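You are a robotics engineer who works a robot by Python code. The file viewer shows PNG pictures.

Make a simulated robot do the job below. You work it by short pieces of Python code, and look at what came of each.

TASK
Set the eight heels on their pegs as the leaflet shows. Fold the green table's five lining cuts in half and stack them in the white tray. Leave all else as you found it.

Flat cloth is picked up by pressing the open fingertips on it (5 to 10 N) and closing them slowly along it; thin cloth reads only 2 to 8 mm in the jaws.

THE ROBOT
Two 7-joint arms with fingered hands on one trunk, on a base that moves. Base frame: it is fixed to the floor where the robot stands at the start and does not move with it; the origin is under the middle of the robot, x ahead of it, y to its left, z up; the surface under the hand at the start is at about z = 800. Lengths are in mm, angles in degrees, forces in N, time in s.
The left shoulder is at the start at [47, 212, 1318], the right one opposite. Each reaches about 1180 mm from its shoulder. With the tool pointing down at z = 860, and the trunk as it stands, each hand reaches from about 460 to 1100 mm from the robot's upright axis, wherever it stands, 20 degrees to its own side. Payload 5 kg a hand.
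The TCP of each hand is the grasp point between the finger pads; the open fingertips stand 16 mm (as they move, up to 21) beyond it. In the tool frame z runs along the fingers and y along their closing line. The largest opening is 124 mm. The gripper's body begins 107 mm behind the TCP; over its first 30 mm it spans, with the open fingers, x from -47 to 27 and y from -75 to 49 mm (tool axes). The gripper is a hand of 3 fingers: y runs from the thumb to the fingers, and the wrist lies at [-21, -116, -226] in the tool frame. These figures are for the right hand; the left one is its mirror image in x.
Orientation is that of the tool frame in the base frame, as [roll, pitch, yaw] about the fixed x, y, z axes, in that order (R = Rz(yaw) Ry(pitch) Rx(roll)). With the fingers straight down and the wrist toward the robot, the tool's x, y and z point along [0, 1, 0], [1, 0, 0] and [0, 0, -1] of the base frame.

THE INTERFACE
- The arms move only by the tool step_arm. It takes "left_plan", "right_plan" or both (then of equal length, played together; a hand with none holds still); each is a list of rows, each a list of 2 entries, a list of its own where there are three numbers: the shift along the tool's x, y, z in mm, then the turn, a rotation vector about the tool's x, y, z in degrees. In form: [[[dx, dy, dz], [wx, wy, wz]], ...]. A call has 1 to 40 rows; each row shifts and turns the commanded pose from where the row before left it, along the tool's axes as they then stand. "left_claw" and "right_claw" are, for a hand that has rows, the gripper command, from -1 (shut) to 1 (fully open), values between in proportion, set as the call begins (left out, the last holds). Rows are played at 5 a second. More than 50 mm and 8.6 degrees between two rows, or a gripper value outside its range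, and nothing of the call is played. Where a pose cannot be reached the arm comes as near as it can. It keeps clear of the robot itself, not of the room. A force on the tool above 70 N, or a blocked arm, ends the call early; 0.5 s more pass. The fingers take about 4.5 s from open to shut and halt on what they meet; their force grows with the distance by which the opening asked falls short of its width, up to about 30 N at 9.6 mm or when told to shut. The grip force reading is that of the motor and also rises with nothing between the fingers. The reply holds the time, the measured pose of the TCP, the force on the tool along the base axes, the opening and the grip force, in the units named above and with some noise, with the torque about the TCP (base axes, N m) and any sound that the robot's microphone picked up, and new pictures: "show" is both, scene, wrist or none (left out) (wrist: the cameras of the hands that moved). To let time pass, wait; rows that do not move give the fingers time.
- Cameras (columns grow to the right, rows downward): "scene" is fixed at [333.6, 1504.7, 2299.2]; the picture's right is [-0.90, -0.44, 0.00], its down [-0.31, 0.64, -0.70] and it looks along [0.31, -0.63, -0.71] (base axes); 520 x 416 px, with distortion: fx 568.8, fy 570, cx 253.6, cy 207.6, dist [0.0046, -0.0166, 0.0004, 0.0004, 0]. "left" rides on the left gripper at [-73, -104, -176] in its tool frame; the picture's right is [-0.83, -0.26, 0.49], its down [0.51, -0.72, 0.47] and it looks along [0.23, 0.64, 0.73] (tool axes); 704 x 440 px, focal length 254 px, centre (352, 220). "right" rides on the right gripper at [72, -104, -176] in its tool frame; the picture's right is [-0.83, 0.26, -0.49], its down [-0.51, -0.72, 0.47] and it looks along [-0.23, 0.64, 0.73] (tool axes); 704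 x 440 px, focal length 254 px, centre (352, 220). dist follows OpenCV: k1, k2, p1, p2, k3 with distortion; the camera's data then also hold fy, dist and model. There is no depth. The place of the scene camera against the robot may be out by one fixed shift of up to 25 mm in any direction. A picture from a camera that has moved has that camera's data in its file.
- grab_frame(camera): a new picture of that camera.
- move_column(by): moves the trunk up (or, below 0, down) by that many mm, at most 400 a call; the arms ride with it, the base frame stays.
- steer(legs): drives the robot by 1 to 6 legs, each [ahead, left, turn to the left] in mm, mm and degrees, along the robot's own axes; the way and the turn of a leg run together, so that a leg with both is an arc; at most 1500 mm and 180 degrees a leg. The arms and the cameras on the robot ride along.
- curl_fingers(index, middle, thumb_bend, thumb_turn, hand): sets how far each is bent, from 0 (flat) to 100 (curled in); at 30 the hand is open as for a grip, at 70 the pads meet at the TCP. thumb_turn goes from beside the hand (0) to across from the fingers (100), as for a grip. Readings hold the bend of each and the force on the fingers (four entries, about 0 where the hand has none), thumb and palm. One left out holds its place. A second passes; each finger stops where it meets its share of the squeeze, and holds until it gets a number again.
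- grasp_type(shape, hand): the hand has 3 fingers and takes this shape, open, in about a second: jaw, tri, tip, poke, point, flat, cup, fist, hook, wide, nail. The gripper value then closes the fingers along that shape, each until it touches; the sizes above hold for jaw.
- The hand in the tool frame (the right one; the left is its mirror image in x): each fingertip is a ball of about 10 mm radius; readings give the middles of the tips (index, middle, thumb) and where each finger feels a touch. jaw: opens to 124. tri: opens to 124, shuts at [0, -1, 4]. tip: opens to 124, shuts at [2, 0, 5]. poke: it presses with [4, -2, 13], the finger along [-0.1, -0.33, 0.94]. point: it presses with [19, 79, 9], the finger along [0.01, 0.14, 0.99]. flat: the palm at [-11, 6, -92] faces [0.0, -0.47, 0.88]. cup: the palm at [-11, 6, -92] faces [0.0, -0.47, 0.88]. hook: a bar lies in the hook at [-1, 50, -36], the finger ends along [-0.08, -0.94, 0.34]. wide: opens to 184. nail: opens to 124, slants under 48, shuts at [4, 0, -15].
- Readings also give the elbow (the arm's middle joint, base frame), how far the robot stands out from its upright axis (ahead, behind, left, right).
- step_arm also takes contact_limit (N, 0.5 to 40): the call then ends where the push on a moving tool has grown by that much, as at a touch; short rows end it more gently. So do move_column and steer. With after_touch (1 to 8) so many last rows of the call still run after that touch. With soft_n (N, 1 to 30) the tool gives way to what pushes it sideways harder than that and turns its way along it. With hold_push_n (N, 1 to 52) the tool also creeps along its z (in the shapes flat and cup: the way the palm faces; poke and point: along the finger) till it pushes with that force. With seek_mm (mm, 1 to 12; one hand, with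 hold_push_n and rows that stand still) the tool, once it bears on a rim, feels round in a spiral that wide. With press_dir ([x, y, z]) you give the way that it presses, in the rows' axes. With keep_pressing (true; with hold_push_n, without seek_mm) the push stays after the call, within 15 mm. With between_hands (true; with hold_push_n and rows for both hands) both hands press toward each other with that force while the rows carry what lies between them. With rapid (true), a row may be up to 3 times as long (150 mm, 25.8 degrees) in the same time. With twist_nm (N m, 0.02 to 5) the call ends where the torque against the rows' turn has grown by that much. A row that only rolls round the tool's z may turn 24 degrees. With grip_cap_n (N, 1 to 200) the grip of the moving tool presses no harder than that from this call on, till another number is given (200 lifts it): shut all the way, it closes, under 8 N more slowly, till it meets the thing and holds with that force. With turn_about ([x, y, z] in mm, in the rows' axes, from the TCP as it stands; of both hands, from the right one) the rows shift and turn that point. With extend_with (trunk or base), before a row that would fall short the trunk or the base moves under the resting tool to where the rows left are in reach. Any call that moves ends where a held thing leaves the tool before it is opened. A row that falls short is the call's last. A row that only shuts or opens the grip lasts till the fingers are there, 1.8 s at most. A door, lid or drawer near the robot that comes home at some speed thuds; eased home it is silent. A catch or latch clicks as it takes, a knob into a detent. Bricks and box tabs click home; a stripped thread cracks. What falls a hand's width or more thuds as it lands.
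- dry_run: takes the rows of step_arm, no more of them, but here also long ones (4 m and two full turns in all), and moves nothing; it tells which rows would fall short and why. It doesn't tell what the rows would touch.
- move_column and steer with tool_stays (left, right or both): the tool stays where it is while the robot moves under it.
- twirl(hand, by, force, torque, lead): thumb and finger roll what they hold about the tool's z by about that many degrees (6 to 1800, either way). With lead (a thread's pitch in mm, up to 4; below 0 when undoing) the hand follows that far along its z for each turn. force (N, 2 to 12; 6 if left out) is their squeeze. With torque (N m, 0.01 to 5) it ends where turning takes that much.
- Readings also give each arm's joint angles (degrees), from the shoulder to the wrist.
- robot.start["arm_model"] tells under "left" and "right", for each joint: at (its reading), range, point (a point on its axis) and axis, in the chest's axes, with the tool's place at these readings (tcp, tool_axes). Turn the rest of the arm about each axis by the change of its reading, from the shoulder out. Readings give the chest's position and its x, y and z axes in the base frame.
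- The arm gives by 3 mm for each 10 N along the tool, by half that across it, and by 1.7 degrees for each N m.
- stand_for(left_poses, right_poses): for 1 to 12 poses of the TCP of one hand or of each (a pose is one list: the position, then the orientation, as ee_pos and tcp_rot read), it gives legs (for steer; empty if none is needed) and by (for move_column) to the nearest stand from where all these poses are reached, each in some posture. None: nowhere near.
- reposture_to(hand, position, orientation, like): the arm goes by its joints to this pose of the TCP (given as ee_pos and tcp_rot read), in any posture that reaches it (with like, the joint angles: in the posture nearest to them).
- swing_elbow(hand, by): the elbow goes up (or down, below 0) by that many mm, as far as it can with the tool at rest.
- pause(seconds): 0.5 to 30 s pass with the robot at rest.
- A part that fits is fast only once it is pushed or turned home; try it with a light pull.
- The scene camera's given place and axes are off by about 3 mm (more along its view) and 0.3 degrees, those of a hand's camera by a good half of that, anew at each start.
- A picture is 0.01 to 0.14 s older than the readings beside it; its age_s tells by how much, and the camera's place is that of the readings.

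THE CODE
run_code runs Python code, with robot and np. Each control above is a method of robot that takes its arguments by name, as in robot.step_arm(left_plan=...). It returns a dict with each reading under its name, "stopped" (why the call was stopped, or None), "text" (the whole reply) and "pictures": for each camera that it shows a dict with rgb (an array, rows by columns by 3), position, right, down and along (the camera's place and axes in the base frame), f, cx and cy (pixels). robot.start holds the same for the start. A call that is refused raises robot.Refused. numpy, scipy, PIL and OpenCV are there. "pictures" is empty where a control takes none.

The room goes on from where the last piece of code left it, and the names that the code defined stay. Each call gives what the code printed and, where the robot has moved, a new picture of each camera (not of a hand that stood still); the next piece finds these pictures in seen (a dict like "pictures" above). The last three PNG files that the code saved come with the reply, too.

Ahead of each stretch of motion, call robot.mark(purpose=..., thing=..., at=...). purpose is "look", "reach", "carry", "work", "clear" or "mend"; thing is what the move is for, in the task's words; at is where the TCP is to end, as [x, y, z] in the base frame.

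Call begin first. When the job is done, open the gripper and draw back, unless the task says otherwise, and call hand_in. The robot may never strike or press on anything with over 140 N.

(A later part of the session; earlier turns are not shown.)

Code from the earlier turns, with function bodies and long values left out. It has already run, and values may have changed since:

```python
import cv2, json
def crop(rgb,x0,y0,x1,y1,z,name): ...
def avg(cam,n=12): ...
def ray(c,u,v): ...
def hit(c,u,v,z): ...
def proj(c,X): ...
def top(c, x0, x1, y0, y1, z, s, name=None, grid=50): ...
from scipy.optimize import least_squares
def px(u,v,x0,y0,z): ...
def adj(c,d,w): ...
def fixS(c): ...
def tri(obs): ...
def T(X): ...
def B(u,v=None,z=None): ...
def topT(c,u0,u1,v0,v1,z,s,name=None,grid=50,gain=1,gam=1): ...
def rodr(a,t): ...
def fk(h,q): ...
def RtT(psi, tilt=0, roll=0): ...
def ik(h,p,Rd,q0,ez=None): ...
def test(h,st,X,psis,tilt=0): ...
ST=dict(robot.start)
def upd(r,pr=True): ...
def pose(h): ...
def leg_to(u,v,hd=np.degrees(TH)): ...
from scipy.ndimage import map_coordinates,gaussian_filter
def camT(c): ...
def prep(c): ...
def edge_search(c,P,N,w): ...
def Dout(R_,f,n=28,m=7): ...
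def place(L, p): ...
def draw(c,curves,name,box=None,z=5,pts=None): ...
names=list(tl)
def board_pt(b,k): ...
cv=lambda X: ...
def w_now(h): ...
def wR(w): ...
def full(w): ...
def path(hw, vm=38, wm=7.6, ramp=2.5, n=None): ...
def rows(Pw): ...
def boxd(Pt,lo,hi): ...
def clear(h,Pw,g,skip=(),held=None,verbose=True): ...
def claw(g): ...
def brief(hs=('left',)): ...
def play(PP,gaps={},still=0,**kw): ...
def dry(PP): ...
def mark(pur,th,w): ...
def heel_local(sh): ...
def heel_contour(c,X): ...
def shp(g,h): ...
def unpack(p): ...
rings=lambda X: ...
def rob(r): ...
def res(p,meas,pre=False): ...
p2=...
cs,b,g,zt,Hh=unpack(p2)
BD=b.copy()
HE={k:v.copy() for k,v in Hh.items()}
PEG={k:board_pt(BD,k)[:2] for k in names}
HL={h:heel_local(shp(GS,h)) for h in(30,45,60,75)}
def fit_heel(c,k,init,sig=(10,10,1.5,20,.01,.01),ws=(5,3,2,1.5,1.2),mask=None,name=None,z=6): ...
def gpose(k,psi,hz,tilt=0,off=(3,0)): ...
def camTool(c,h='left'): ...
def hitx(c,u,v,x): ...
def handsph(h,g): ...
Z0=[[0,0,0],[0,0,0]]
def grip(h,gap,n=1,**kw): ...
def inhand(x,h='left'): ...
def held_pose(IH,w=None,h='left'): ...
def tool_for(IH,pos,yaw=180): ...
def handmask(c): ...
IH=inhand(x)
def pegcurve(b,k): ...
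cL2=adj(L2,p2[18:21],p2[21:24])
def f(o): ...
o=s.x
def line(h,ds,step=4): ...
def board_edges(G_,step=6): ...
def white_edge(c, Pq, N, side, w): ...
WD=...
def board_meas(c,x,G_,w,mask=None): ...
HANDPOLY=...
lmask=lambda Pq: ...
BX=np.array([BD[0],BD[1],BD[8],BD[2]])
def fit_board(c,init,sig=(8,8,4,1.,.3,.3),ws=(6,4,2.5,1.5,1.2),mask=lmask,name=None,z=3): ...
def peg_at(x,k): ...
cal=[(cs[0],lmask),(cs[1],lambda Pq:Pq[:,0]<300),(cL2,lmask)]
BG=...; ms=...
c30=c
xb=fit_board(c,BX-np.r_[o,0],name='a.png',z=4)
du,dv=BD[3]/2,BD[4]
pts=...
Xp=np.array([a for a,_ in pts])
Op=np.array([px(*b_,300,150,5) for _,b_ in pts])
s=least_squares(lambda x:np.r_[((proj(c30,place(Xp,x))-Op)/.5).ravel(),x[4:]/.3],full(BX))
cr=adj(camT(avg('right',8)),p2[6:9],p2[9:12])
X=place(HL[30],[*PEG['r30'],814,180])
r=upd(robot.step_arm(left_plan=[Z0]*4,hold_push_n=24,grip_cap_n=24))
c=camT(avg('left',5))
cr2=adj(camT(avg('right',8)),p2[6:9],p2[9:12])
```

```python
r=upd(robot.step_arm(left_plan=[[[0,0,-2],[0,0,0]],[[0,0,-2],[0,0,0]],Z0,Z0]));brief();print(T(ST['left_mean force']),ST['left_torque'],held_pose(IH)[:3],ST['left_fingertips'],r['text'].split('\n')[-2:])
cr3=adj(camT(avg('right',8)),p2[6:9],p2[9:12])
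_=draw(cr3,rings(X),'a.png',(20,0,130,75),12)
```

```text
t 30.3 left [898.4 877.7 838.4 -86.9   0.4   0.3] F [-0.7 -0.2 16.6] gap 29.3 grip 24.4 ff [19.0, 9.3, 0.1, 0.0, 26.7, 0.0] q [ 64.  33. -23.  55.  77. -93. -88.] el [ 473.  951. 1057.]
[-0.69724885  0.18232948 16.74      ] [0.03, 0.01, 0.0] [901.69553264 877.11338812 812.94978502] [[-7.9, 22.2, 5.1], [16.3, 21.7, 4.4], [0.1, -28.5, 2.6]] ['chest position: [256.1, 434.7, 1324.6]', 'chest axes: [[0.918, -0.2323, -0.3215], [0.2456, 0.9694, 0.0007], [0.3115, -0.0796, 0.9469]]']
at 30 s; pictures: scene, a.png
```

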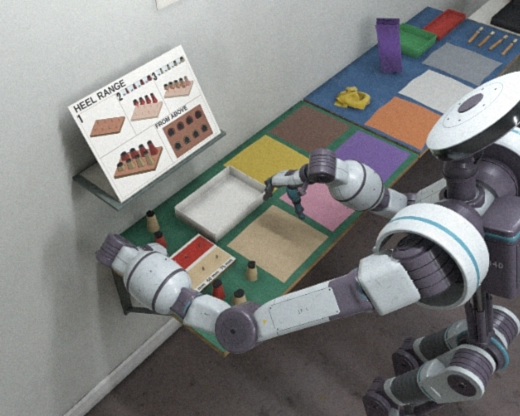

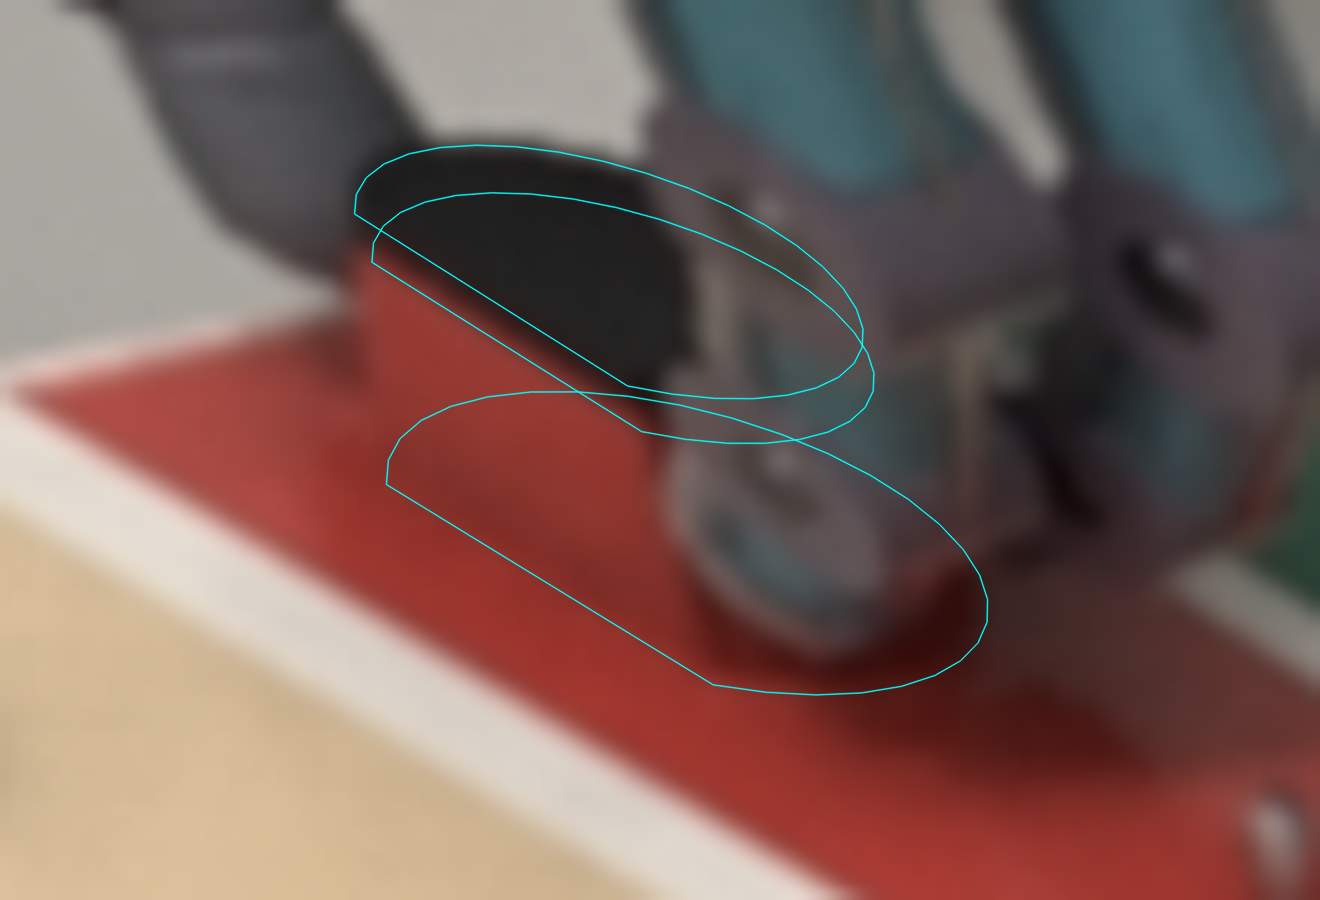

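```python
r=upd(robot.step_arm(left_plan=[[[0,0,-3.5],[0,0,0]]]*3+[Z0,Z0]));brief();print(T(ST['left_mean force']),ST['left_torque'],held_pose(IH)[:3],ST['left_fingertips'])
cr3=adj(camT(avg('right',8)),p2[6:9],p2[9:12])
_=draw(cr3,rings(X),'a.png',(20,0,130,75),12)
```

```text
t 32.1 left [898.8 878.5 839.4 -87.    0.4   0. ] F [-0.1  0.1 -0.2] gap 28.4 grip 23.8 ff [16.1, 7.5, 0.0, 0.0, 22.5, 0.0] q [ 64.  34. -23.  55.  77. -94. -87.] el [ 473.  951. 1058.]
[ 0.00196337  0.07277462 -0.35      ] [-0.01, 0.0, 0.0] [901.87157734 877.9030992  813.93332802] [[-7.9, 22.2, 5.1], [16.3, 21.7, 4.4], [0.1, -28.5, 2.6]]
at 32 s; pictures: scene, a.png
```

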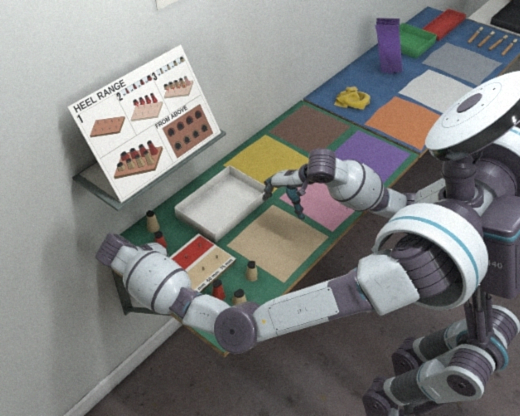

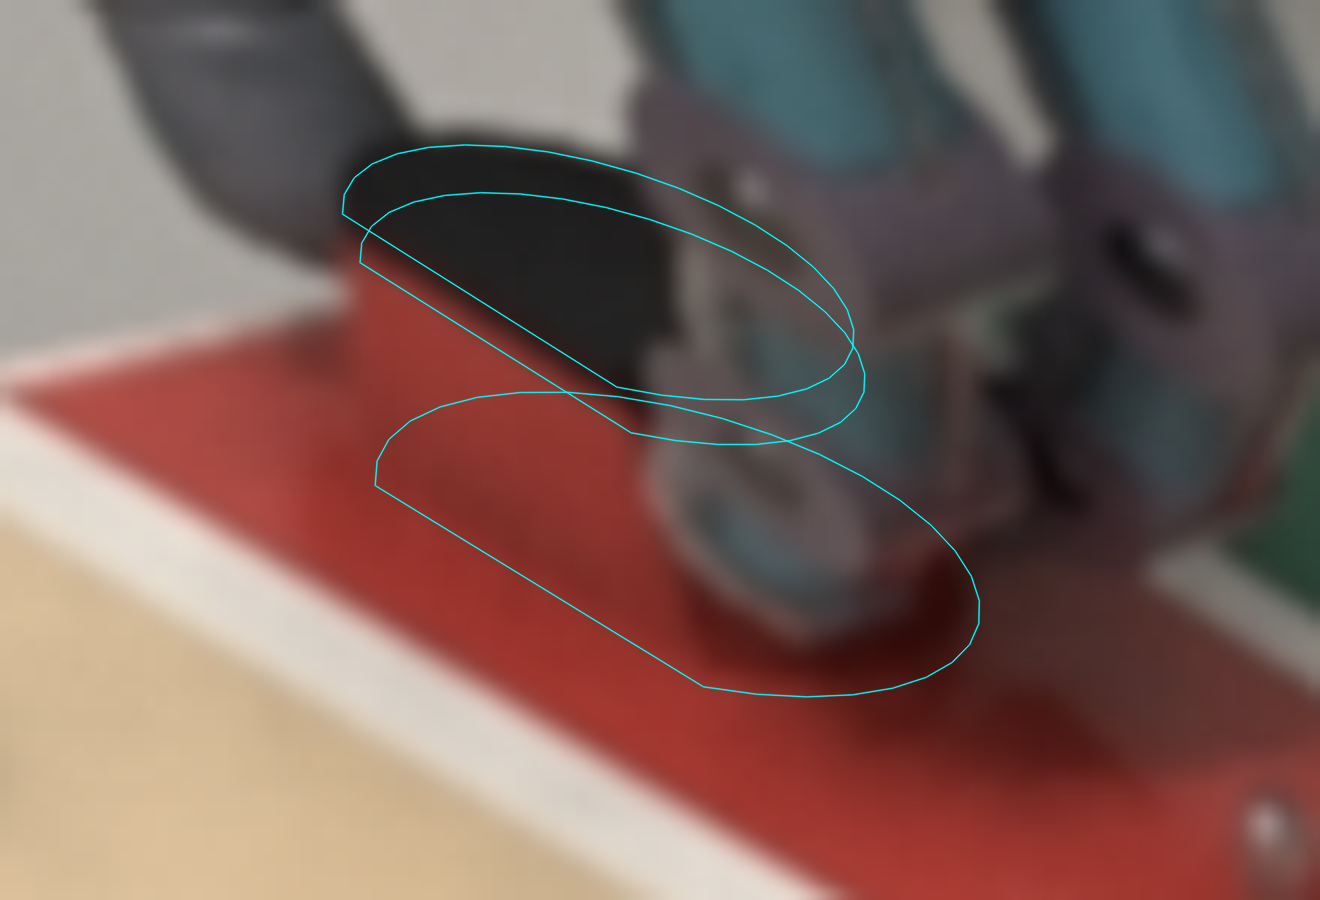

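```python
r=upd(robot.step_arm(left_plan=[[[0,0,-3],[0,0,0]]]+[Z0,Z0,Z0]));brief();print(T(ST['left_mean force']),ST['left_torque'],held_pose(IH)[:3])
cr3=adj(camT(avg('right',8)),p2[6:9],p2[9:12])
_=draw(cr3,rings(X),'a.png',(20,0,130,75),12)
```

```text
t 32.9 left [898.7 878.8 843.2 -87.    0.4   0. ] F [-0.3 -0.7 -0.3] gap 28.4 grip 23.8 ff [16.6, 7.6, 0.1, 0.0, 22.4, 0.1] q [ 64.  34. -23.  55.  77. -94. -87.] el [ 473.  952. 1058.]
[-0.21714606 -0.56164721 -0.51      ] [0.0, -0.03, 0.01] [901.79697037 878.19367415 817.73332802]
at 33 s; pictures: scene, left, a.png
```

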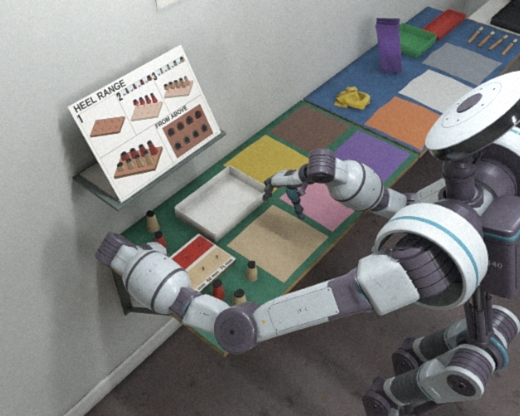

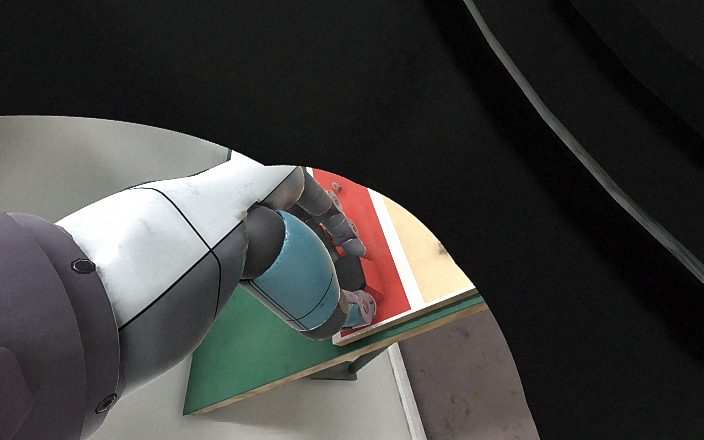

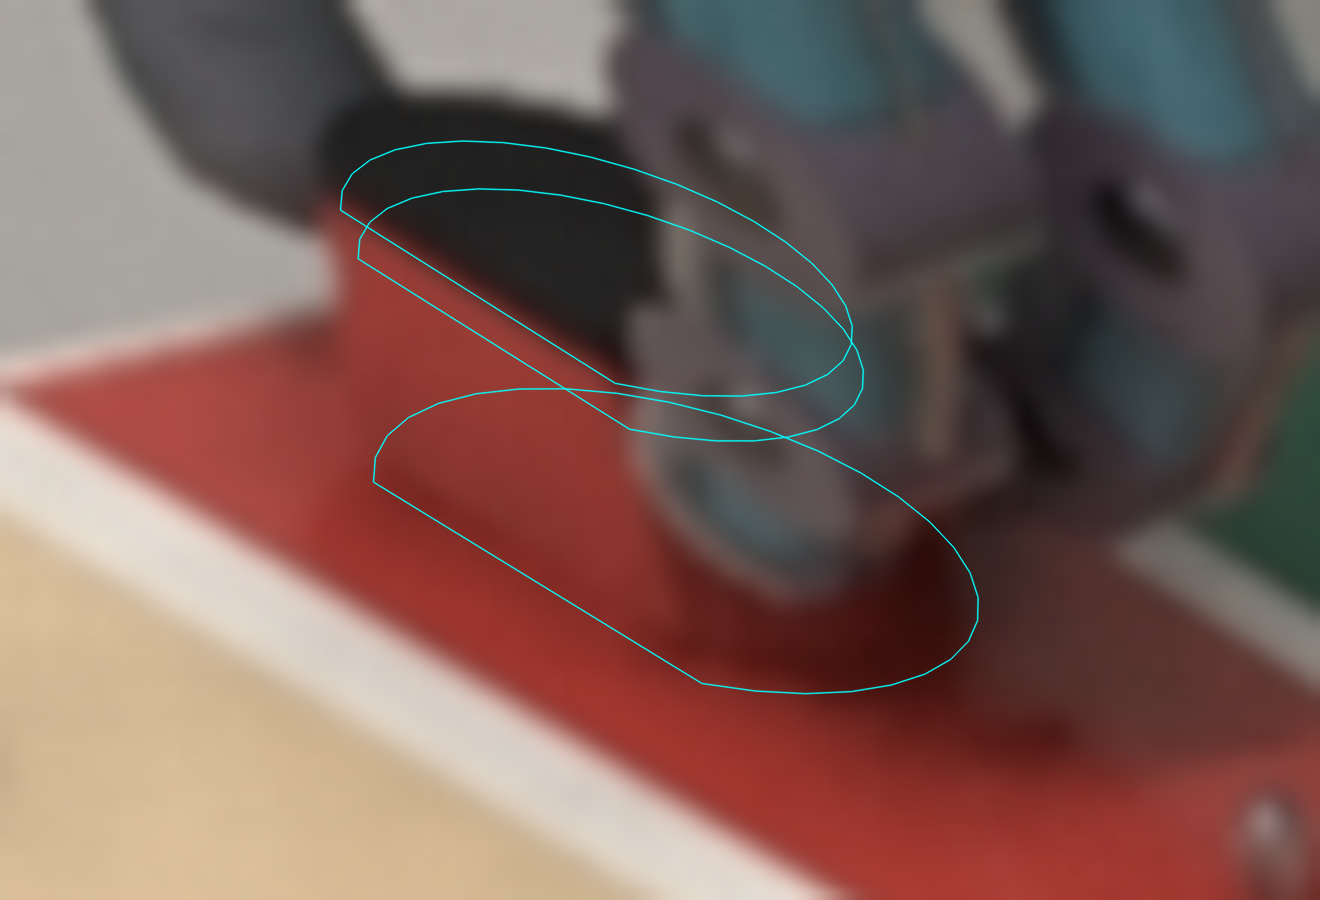

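```python
def gpose(k,psi,hz,tilt=0,roll=0,off=(3,0.5)):
    Rm=RtT(psi,tilt,roll);c_=np.r_[HE[k][:2],HE[k][2]+hz]
    return np.r_[c_-Rm@[off[0],off[1],5],psi,tilt,roll]
mark('carry','red 30 mm heel',w_now('left')[:3]-[0,0,4.5])
r=upd(robot.step_arm(left_plan=[[[0,0,2.5],[0,0,0]],[[0,0,2.3],[0,0,0]]]));brief()
SEAT={'r30':(w_now('left').copy(),held_pose(IH))}
mark('clear','red 30 mm heel',w_now('left')[:3]+[0,0,35])
r=grip('left',54,2,grip_cap_n=15)
HE['r30']=np.r_[901.9,878.2,813.5,180]
G=gpose('r45',64,31,0,7);print(G)
PRE=G+[0,2,52,0,0,0];w=w_now('left')
PP=path({'left':[w+[0,0,32,2,0,0],(860,882,892,-55,0,1),(770,882,905,15,0,4),PRE]})
_=clear('left',PP['left'],58);_=dry(PP)
```

```text
t 33.5 left [898.4 878.9 839.4 -86.9   0.4   0. ] F [-0.2 -0.4  2.3] gap 28.4 grip 23.7 ff [17.1, 7.6, 0.1, 0.0, 23.4, 0.0] q [ 64.  34. -23.  55.  77. -94. -87.] el [ 474.  951. 1057.]
t 35.9 left [898.5 878.9 839.1 -87.    0.3   0. ] F [ 0.  -0.2 -0.3] gap 54.5 grip 0.0 ff [0.1, 0.0, 0.1, 0.0, 0.0, 0.1] q [ 64.  34. -23.  55.  77. -94. -87.] el [ 472.  950. 1057.]
[[-10.0, 37.0, 5.3], [16.1, 37.2, 4.7], [0.3, -38.2, 3.3]] []
[718.75247809 871.28705936 836.16765021  64.           0.           7.        ]
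left 23 rows; ik err 0.0; q [  32.   11.    0.  115.  -27. -113.   46.] hand-board 10@0; hand-r30 10@0; hand-r75 22@23; hand-table 23@0; hand-r45 33@23;
every row is in reach
left fingertips at the last pose, as now bent (base frame): [[944.0, 690.0, 882.0], [925.0, 706.0, 885.0], [888.0, 639.0, 885.0]]
at 36 s; pictures: scene, left
```

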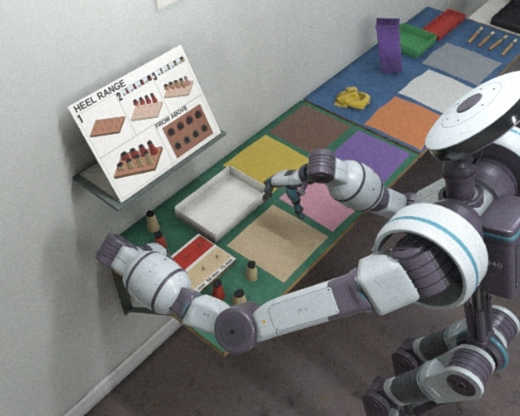

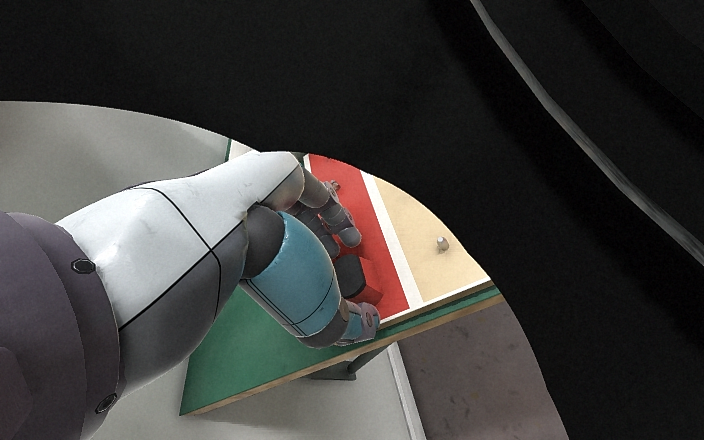

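```python
mark('reach','red 45 mm heel',PRE)
r=play(PP,{'left':57})
c=camT(avg('left',5))
for k in('r45','r75'):
    q=proj(c,HE[k][:3]+[0,0,int(k[1:])]);print(k,q)
_=draw(c,sum([rings(place(HL[int(k[1:])],HE[k])) for k in('r45','r75','r30','t45')],[]),'a.png',(300,60,704,440),3)
```

```text
t 41.1 left [718.2 874.4 887.9  63.8   0.2   7.1] F [ 2.4  1.8 -3.5] gap 56.3 grip 0.1 ff [0.0, 0.0, 0.1, 0.0, 0.0, 0.0] q [  32.   17.   -3.  115.  -21. -115.   51.] el [302. 833. 881.]
["left joints allow a turn about the tool's z of: [270.0, -80.0]"]
r45 [377.75210046 288.75669893]
r75 [429.40665612 351.48776019]
at 41 s; pictures: scene, left, a.png
```

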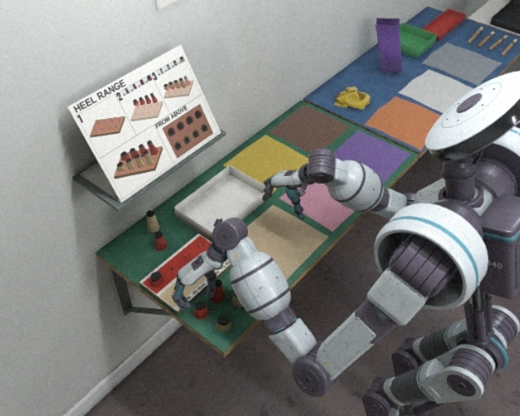

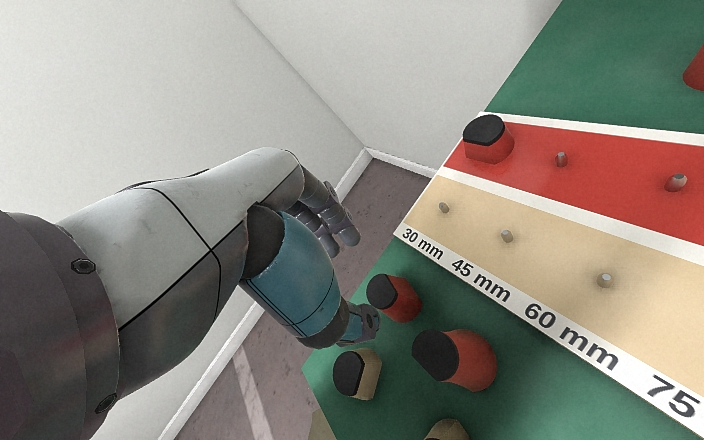

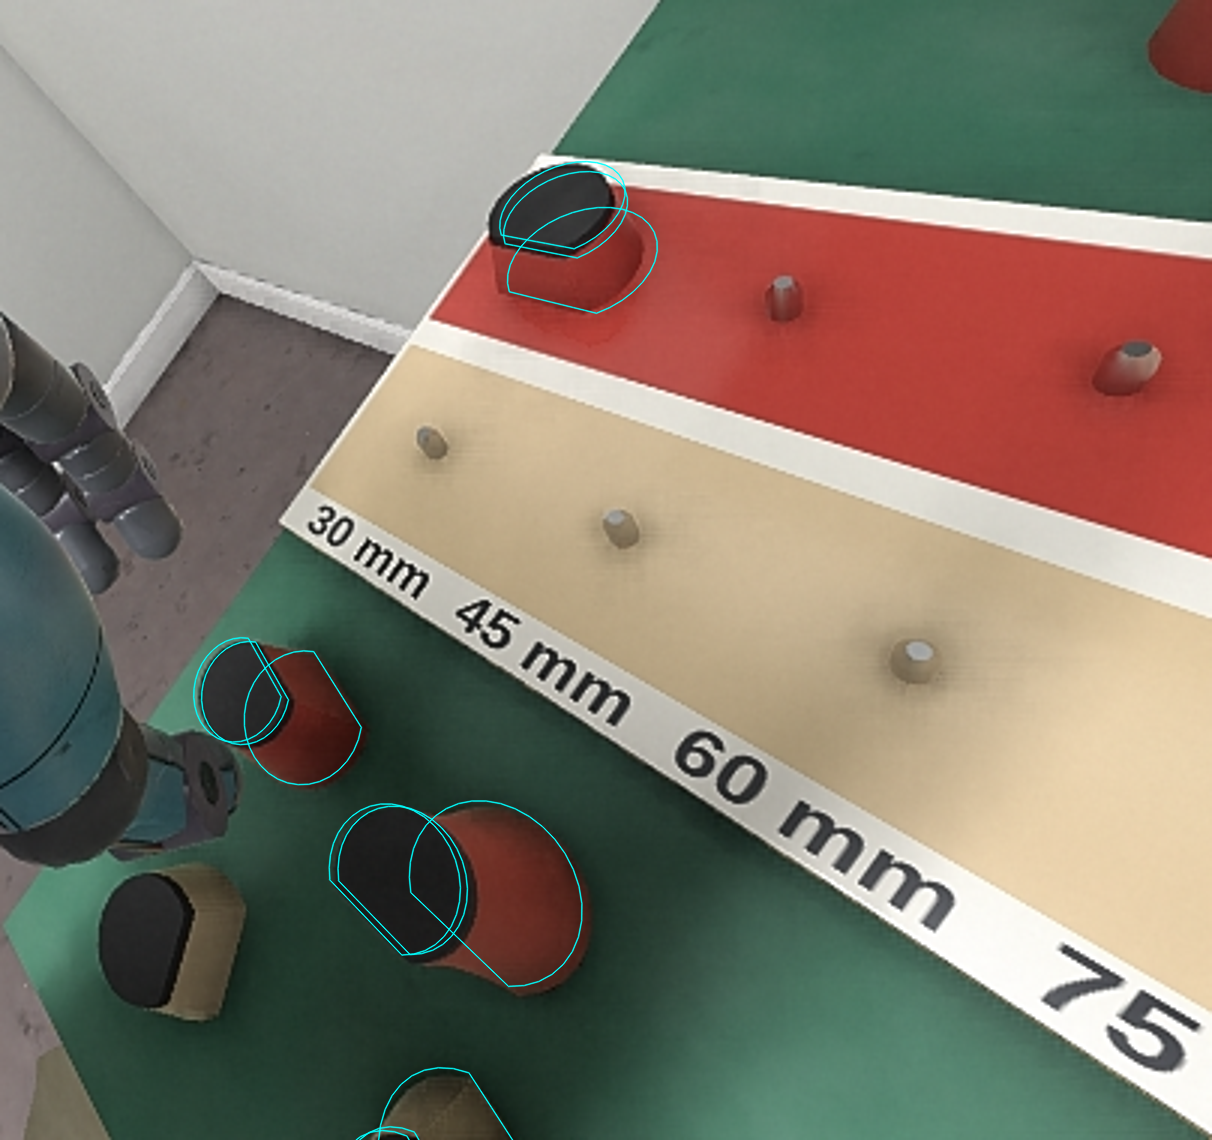

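```python
c45=c
xb=fit_board(c,BX,name='a.png',z=3)
x=fit_heel(c,'r30',np.r_[peg_at(xb,'r30'),180],sig=(5,5,3,10,.01,.01));print('peg',peg_at(xb,'r30'))
tips={'t30':(424,434),'t45':(616,517),'t60':(920,651),'r45':(785,282),'r60':(1137,349)}
bases={'t30':(436,447),'t45':(625,534),'t60':(913,665),'r45':(784,305),'r60':(1117,376)}
for k in tips:
    pk=peg_at(xb,k);print(k,(hit(c,*px(*tips[k],300,60,3),pk[2]+15.3)-pk).round(1),(hit(c,*px(*bases[k],300,60,3),pk[2])-pk).round(1))
HEc={}
for k in('r45','r75','t30'): HEc[k]=fit_heel(c,k,HE[k]+[1,-1,0,0],mask=lmask,sig=(10,10,2,20,.01,.01))[:4]
```

```text
board [859.18 783.86 812.87  -0.47  -0.27  -0.91] sd [0.05 0.23 0.16] n 182 med 0.21 inl 0.79
r30 [899.2 880.8 815.4 180.2   0.    0. ] n 74 / 74 med 0.16 inl 0.88
peg [899.71821458 881.46954075 813.05218572]
t30 [ 0.  -1.2 15.3] [1.7 1.3 0. ]
t45 [ 0.5 -1.2 15.3] [ 1.2 -0.8  0. ]
t60 [ 0.6 -1.8 15.3] [ 1.1 -1.5  0. ]
r45 [ 0.  -1.9 15.3] [ 2.4 -0.2  0. ]
r60 [-0.2 -1.8 15.3] [ 1.9 -1.   0. ]
r45 [716.5 870.2 802.  -17.5   0.    0. ] n 62 / 78 med 0.10 inl 0.97
r75 [714.8 792.9 802.1 182.   -0.    0. ] n 114 / 120 med 0.27 inl 0.91
t30 [634.4 857.7 802.5 -68.2  -0.    0. ] n 55 / 68 med 0.13 inl 0.96
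at 41 s; pictures: a.png
```

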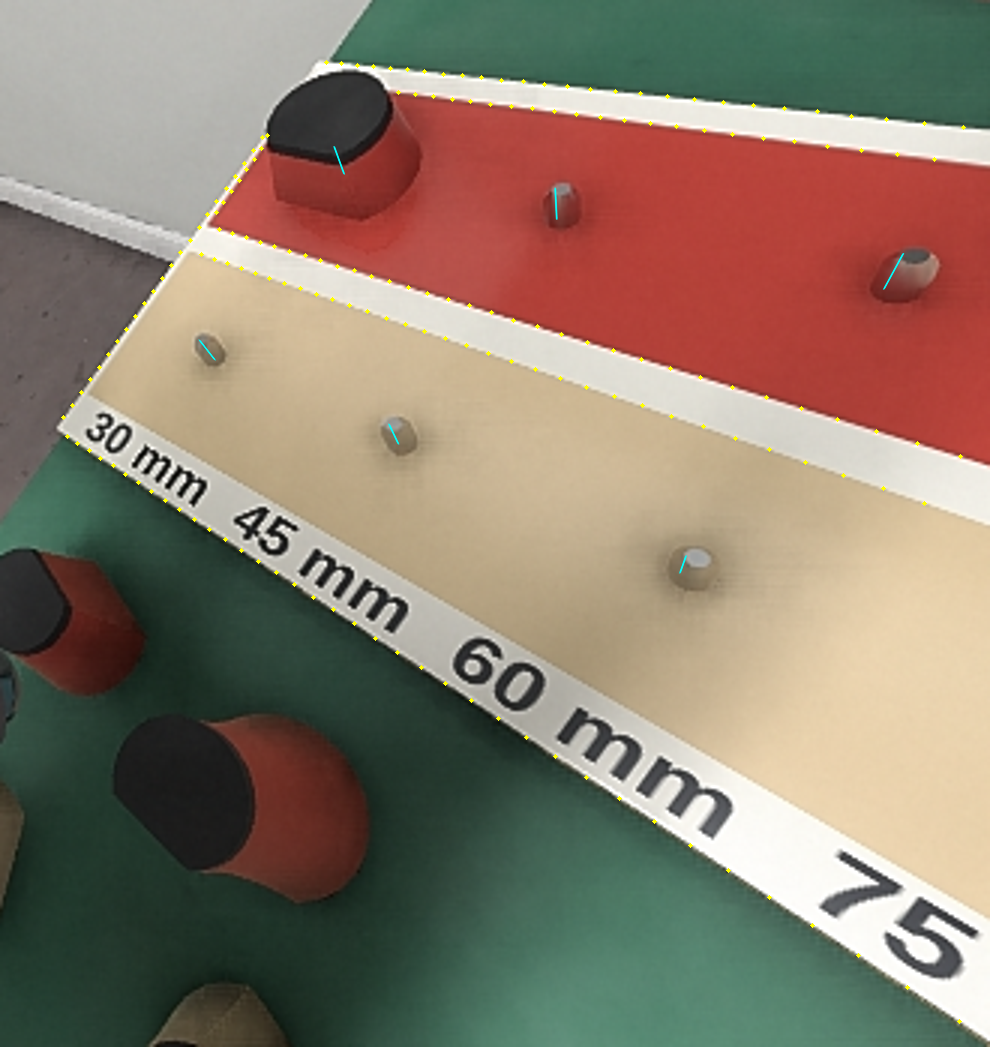

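```python
top_=hit(c30,*px(250,636,325,300,14),812.5) if False else hit(c30,*px(152,972,300,150,5),812.5)
for z in(804,802,800,798): print(z,(proj(c30,np.r_[top_[:2],z])-[300,150]+.5)*5)
HE.update(HEc)
G=gpose('r45',64,30,0,7)
PP=path({'left':[G]},vm=18,ramp=1.5)
_=clear('left',PP['left'],56)
mark('reach','red 45 mm heel',G)
r=play(PP)
c=camT(avg('left',3));x=fit_heel(c,'r45',HE['r45'],mask=handmask(c),sig=(6,6,1,10,.01,.01),name='a.png',z=8);print(inhand(x)[0])
```

```text
804 [178.97014493 978.26803404]
802 [184.99201278 979.57527024]
800 [190.93808977 980.86605365]
798 [196.80979779 982.14069294]
left 5 rows; ik err 0.0; q [  29.   11.   -0.  112.  -26. -108.   49.] hand-r75 2@5; hand-r45 10@5; hand-board 15@5; hand-table 20@5;
t 42.5 left [719.8 867.8 836.   63.8   0.2   7.1] F [ 2.1  1.8 -3.5] gap 56.3 grip 0.0 ff [0.0, 0.1, 0.1, 0.1, 0.0, 0.0] q [  29.   12.   -2.  111.  -25. -108.   51.] el [279. 800. 865.]
["left joints allow a turn about the tool's z of: [270.0, -90.0]"]
r45 [716.8 870.4 801.  -16.5   0.    0. ] n 50 / 87 med 0.19 inl 0.98
[-0.50343073  0.93744327 35.24136417]
at 42 s; pictures: scene, left, a.png
```

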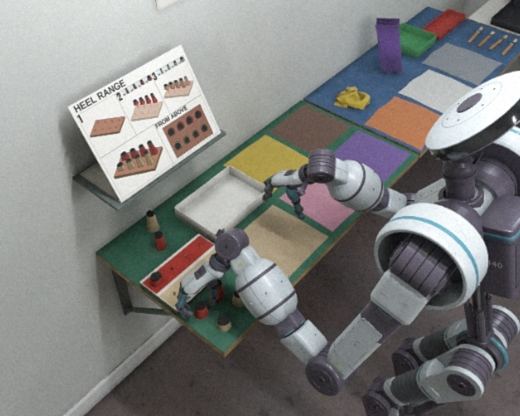

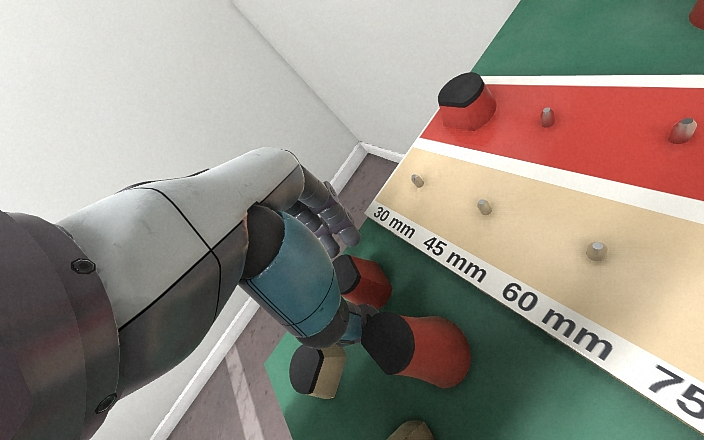

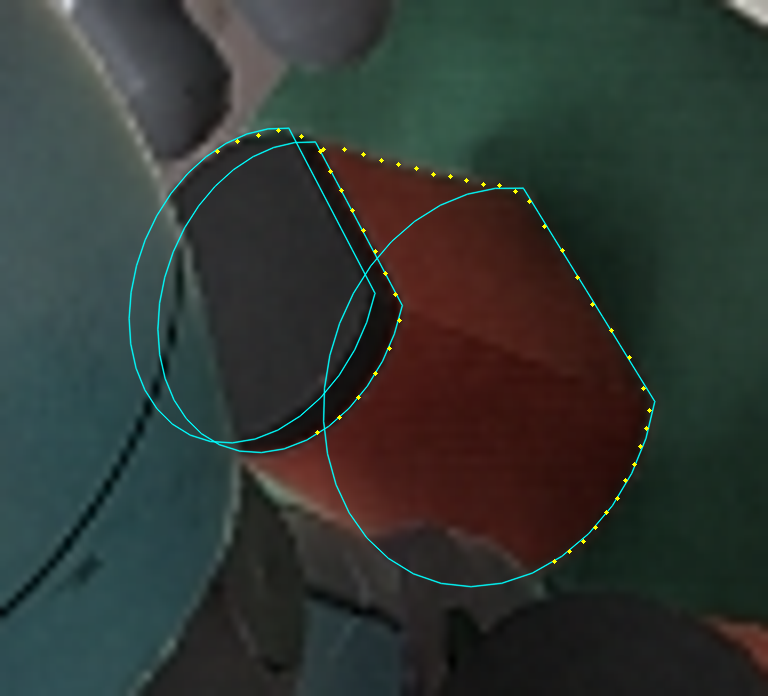

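```python
r=grip('left',0,2,grip_cap_n=15)
c=camT(avg('left',5));x=fit_heel(c,'r45',x,mask=handmask(c),sig=(4,4,.7,10,1.5,1.5),ws=(3,2,1.5,1.2),name='a.png',z=8);IH=inhand(x);print(IH[0])
PT={k:SEAT['r30'][1][:2]+PEG[k]-PEG['r30']+[-.3*(int(k[1:])-30)/15,0] for k in names}
print(SEAT,PT)
Hv=tool_for(IH,[*PT['r45'],836]);print(Hv)
w=w_now('left')
PP=path({'left':[w+[4,2,40,-4,0,0],(780,868,892,15,0,7),(845,842,895,-50,0,7),Hv]})
_=clear('left',PP['left'],34,skip=['r45']);_=dry(PP)
for w in PP['left']:
    hp=held_pose(IH,w);print(hp[:3].round(),round(np.linalg.norm(hp[:2]-HE['r30'][:2])-46),end=' | ')
```

```text
t 44.8 left [719.6 868.  836.4  63.9   0.3   7.1] F [ 2.   2.5 -3. ] gap 25.2 grip 12.7 ff [7.1, 4.6, 0.0, 0.0, 10.9, 0.0] q [  29.   12.   -2.  112.  -25. -108.   51.] el [279. 800. 865.]
[[-9.0, 19.8, 5.7], [16.2, 19.8, 5.2], [0.5, -27.8, 2.8]] ['left_touch: [[-4.3, 14.5, 7.5], [11.7, 12.7, 5.2], [0.5, -19.9, 4.3]]']
r45 [715.5 869.3 801.2 -17.8   0.3   0.2] n 46 / 87 med 0.14 inl 0.91
[-0.10491861 -0.9181511  35.48888536]
{'r30': (array([898.44096569, 878.94691602, 839.4       , -86.9       ,   0.4       ,   0.        ]), array([901.55457438, 878.34308615, 813.93332802, 180.36387049,  -0.29962883,  -0.01643434]))} {'r30': array([901.55457438, 878.34308615]), 't75': array([820.99652578, 682.54238289]), 'r60': array([900.82962732, 747.75859076]), 'r45': array([901.19210085, 813.05083846]), 'r75': array([900.46715379, 682.46634307]), 't30': array([822.08394637, 878.41912597]), 't45': array([821.72147284, 813.12687828]), 't60': array([821.35899931, 747.83463058])}
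[897.04812103 812.80851464 871.25739219 -98.33643608   0.12523267   6.74635081]
left 25 rows; ik err 0.0; q [ 61.  29. -18.  65.  73. -98. -91.] hand-r75 7@0; arm-shelf 17@25; hand-board 18@0; hand-table 19@0; hand-r30 20@25;
every row is in reach
left fingertips at the last pose, as now bent (base frame): [[1056.0, 549.0, 866.0], [1079.0, 540.0, 868.0], [1083.0, 590.0, 868.0]]
[715. 869. 801.] 141 | [716. 870. 809.] 140 | [718. 871. 832.] 138 | [726. 872. 846.] 131 | [735. 872. 850.] 121 | [745. 872. 853.] 111 | [755. 872. 854.] 101 | [765. 872. 856.] 91 | [774. 872. 856.] 82 | [783. 871. 857.] 73 | [791. 870. 858.] 65 | [799. 868. 858.] 57 | [807. 865. 859.] 50 | [815. 862. 859.] 43 | [822. 858. 859.] 36 | [830. 854. 860.] 30 | [838. 850. 860.] 24 | [846. 846. 860.] 19 | [854. 842. 859.] 14 | [862. 838. 857.] 11 | [870. 833. 854.] 9 | [878. 828. 850.] 9 | [886. 823. 846.] 11 | [894. 818. 841.] 15 | [899. 814. 837.] 18 | [901. 813. 836.] 19 |
at 45 s; pictures: scene, left, a.png
```

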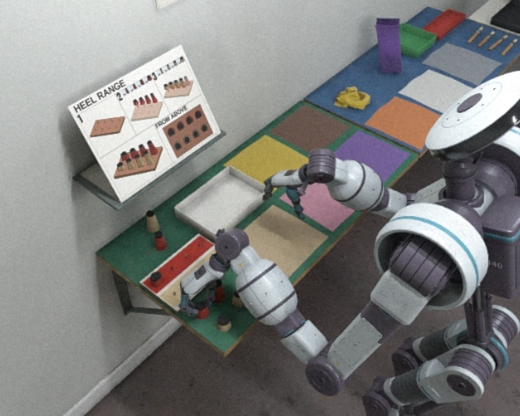

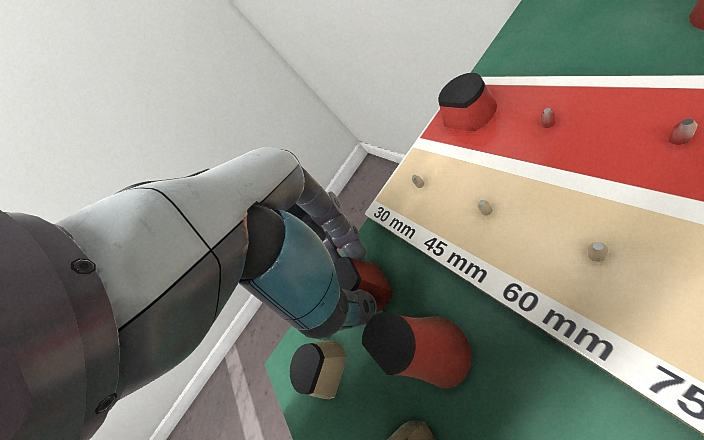

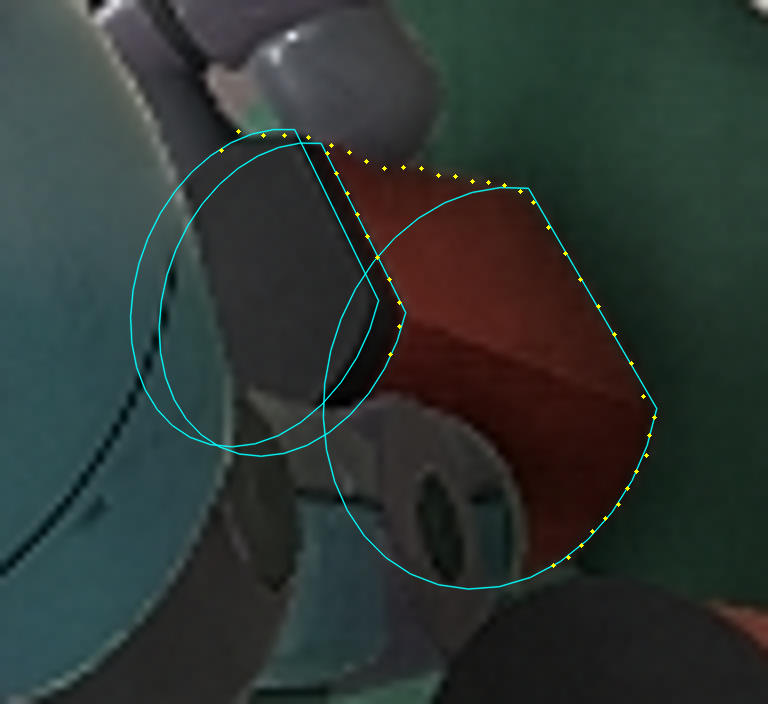

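```python
mark('carry','red 45 mm heel',Hv)
r=play(PP)
c=camT(avg('left',5));crop(c['rgb'],280,130,560,400,4,'a.png')
cr=adj(camT(avg('right',6)),p2[6:9],p2[9:12]);hp=held_pose(IH);print(hp)
_=draw(cr,rings(place(HL[45],hp+np.r_[o,0,0,0]))+sum([pegcurve(BD,k) for k in names],[]),'b.png',(30,0,200,110),8)
```

```text
t 50.4 left [897.6 813.5 871.  -98.3   0.6   6.9] F [-0.3  0.  -0.3] gap 24.9 grip 15.3 ff [8.9, 4.0, 0.1, 0.0, 13.9, 0.0] q [ 62.  31. -20.  65.  75. -97. -91.] el [ 470.  932. 1037.]
["left joints allow a turn about the tool's z of: [100.0, -260.0]"]
[901.79099004 813.4200452  835.74793065 179.9800307   -0.4886887   -0.0837482 ]
at 50 s; pictures: scene, left, a.png, b.png
```

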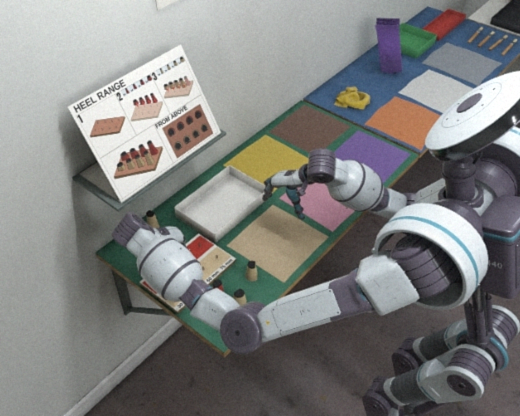

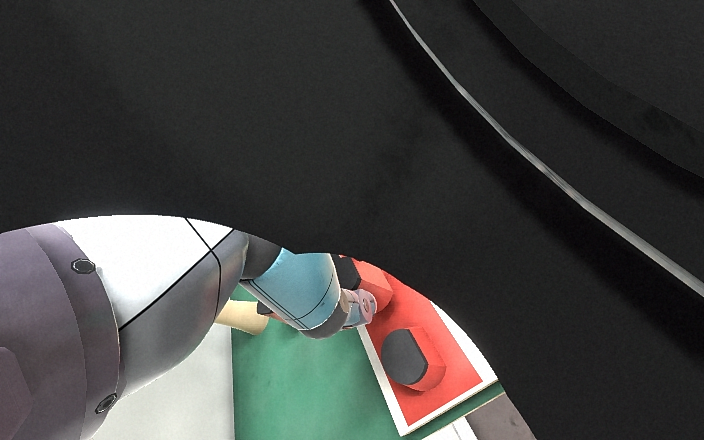

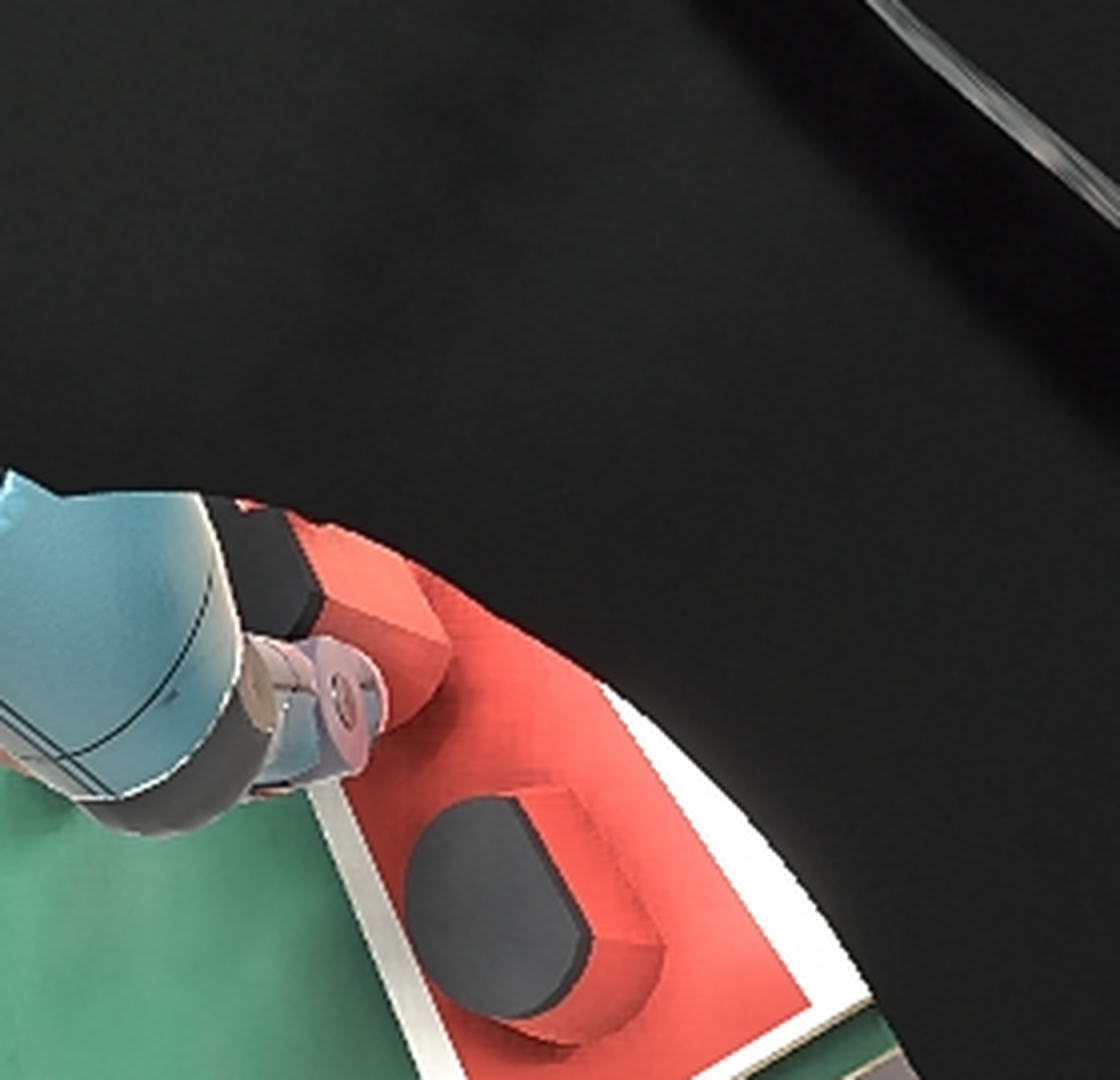

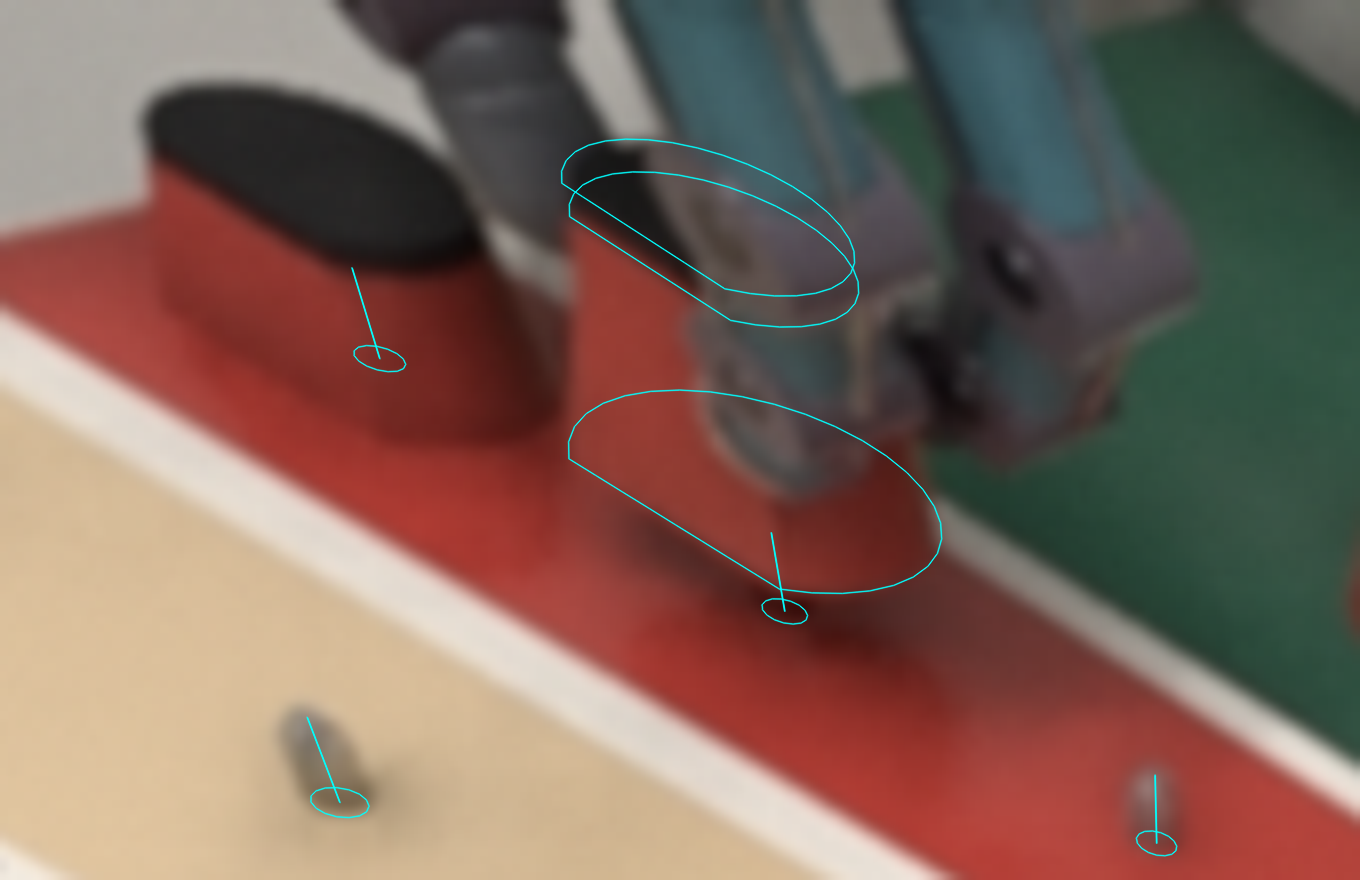

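```python
xr=fit_heel(c,'r30',HE['r30'],sig=(5,5,1.5,10,.01,.01))
x=fit_heel(c,'r45',hp,mask=lambda Pq:handmask(c)(Pq)&(Pq[:,1]>258+(Pq[:,0]-340)*.35),sig=(2,2,.7,5,1.5,1.5),ws=(2,1.5,1.2))
tgt=xr[:2]+[-.3,-65.3];d=tgt-x[:2];print(tgt,d)
def lower(k,d,dz,lim=5):
    PP=line('left',[(d[0],d[1],-4),(0,0,-(dz-4))],step=4.5);w0=w_now('left')
    mark('carry',k,w0[:3]+[d[0],d[1],-dz+2])
    return play(PP,contact_limit=lim)
if np.linalg.norm(d)<3:
    r=lower('red 45 mm heel',d,25);print(held_pose(IH))
```

```text
r30 [901.6 879.5 816.  179.9  -0.   -0. ] n 96 / 97 med 0.29 inl 0.85
r45 [902.4 814.9 835.7 179.9  -0.1   0. ] n 24 / 87 med 0.09 inl 1.00
[901.3351623  814.23129604] [-1.10811275 -0.67381951]
STOPPED: stopped in row 6 (left hand): the force on the tool changed by as much as was asked; the commanded pose now lies on the row's line, as far along as the tool got
t 52.3 left [896.1 812.4 850.7 -98.2   0.5   6.8] F [0.2 0.  1. ] gap 25.2 grip 14.8 ff [9.0, 6.0, 0.0, 0.1, 14.9, 0.0] q [ 61.  30. -21.  64.  75. -96. -93.] el [ 466.  929. 1031.]
["left joints allow a turn about the tool's z of: [90.0, -270.0]", "stopped in row 6 (left hand): the force on the tool changed by as much as was asked; the commanded pose now lies on the row's line, as far along as the tool got"]
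[900.26639401 812.39669926 815.44172402 180.09223621  -0.37599886   0.00012414]
at 52 s; pictures: scene, left
```

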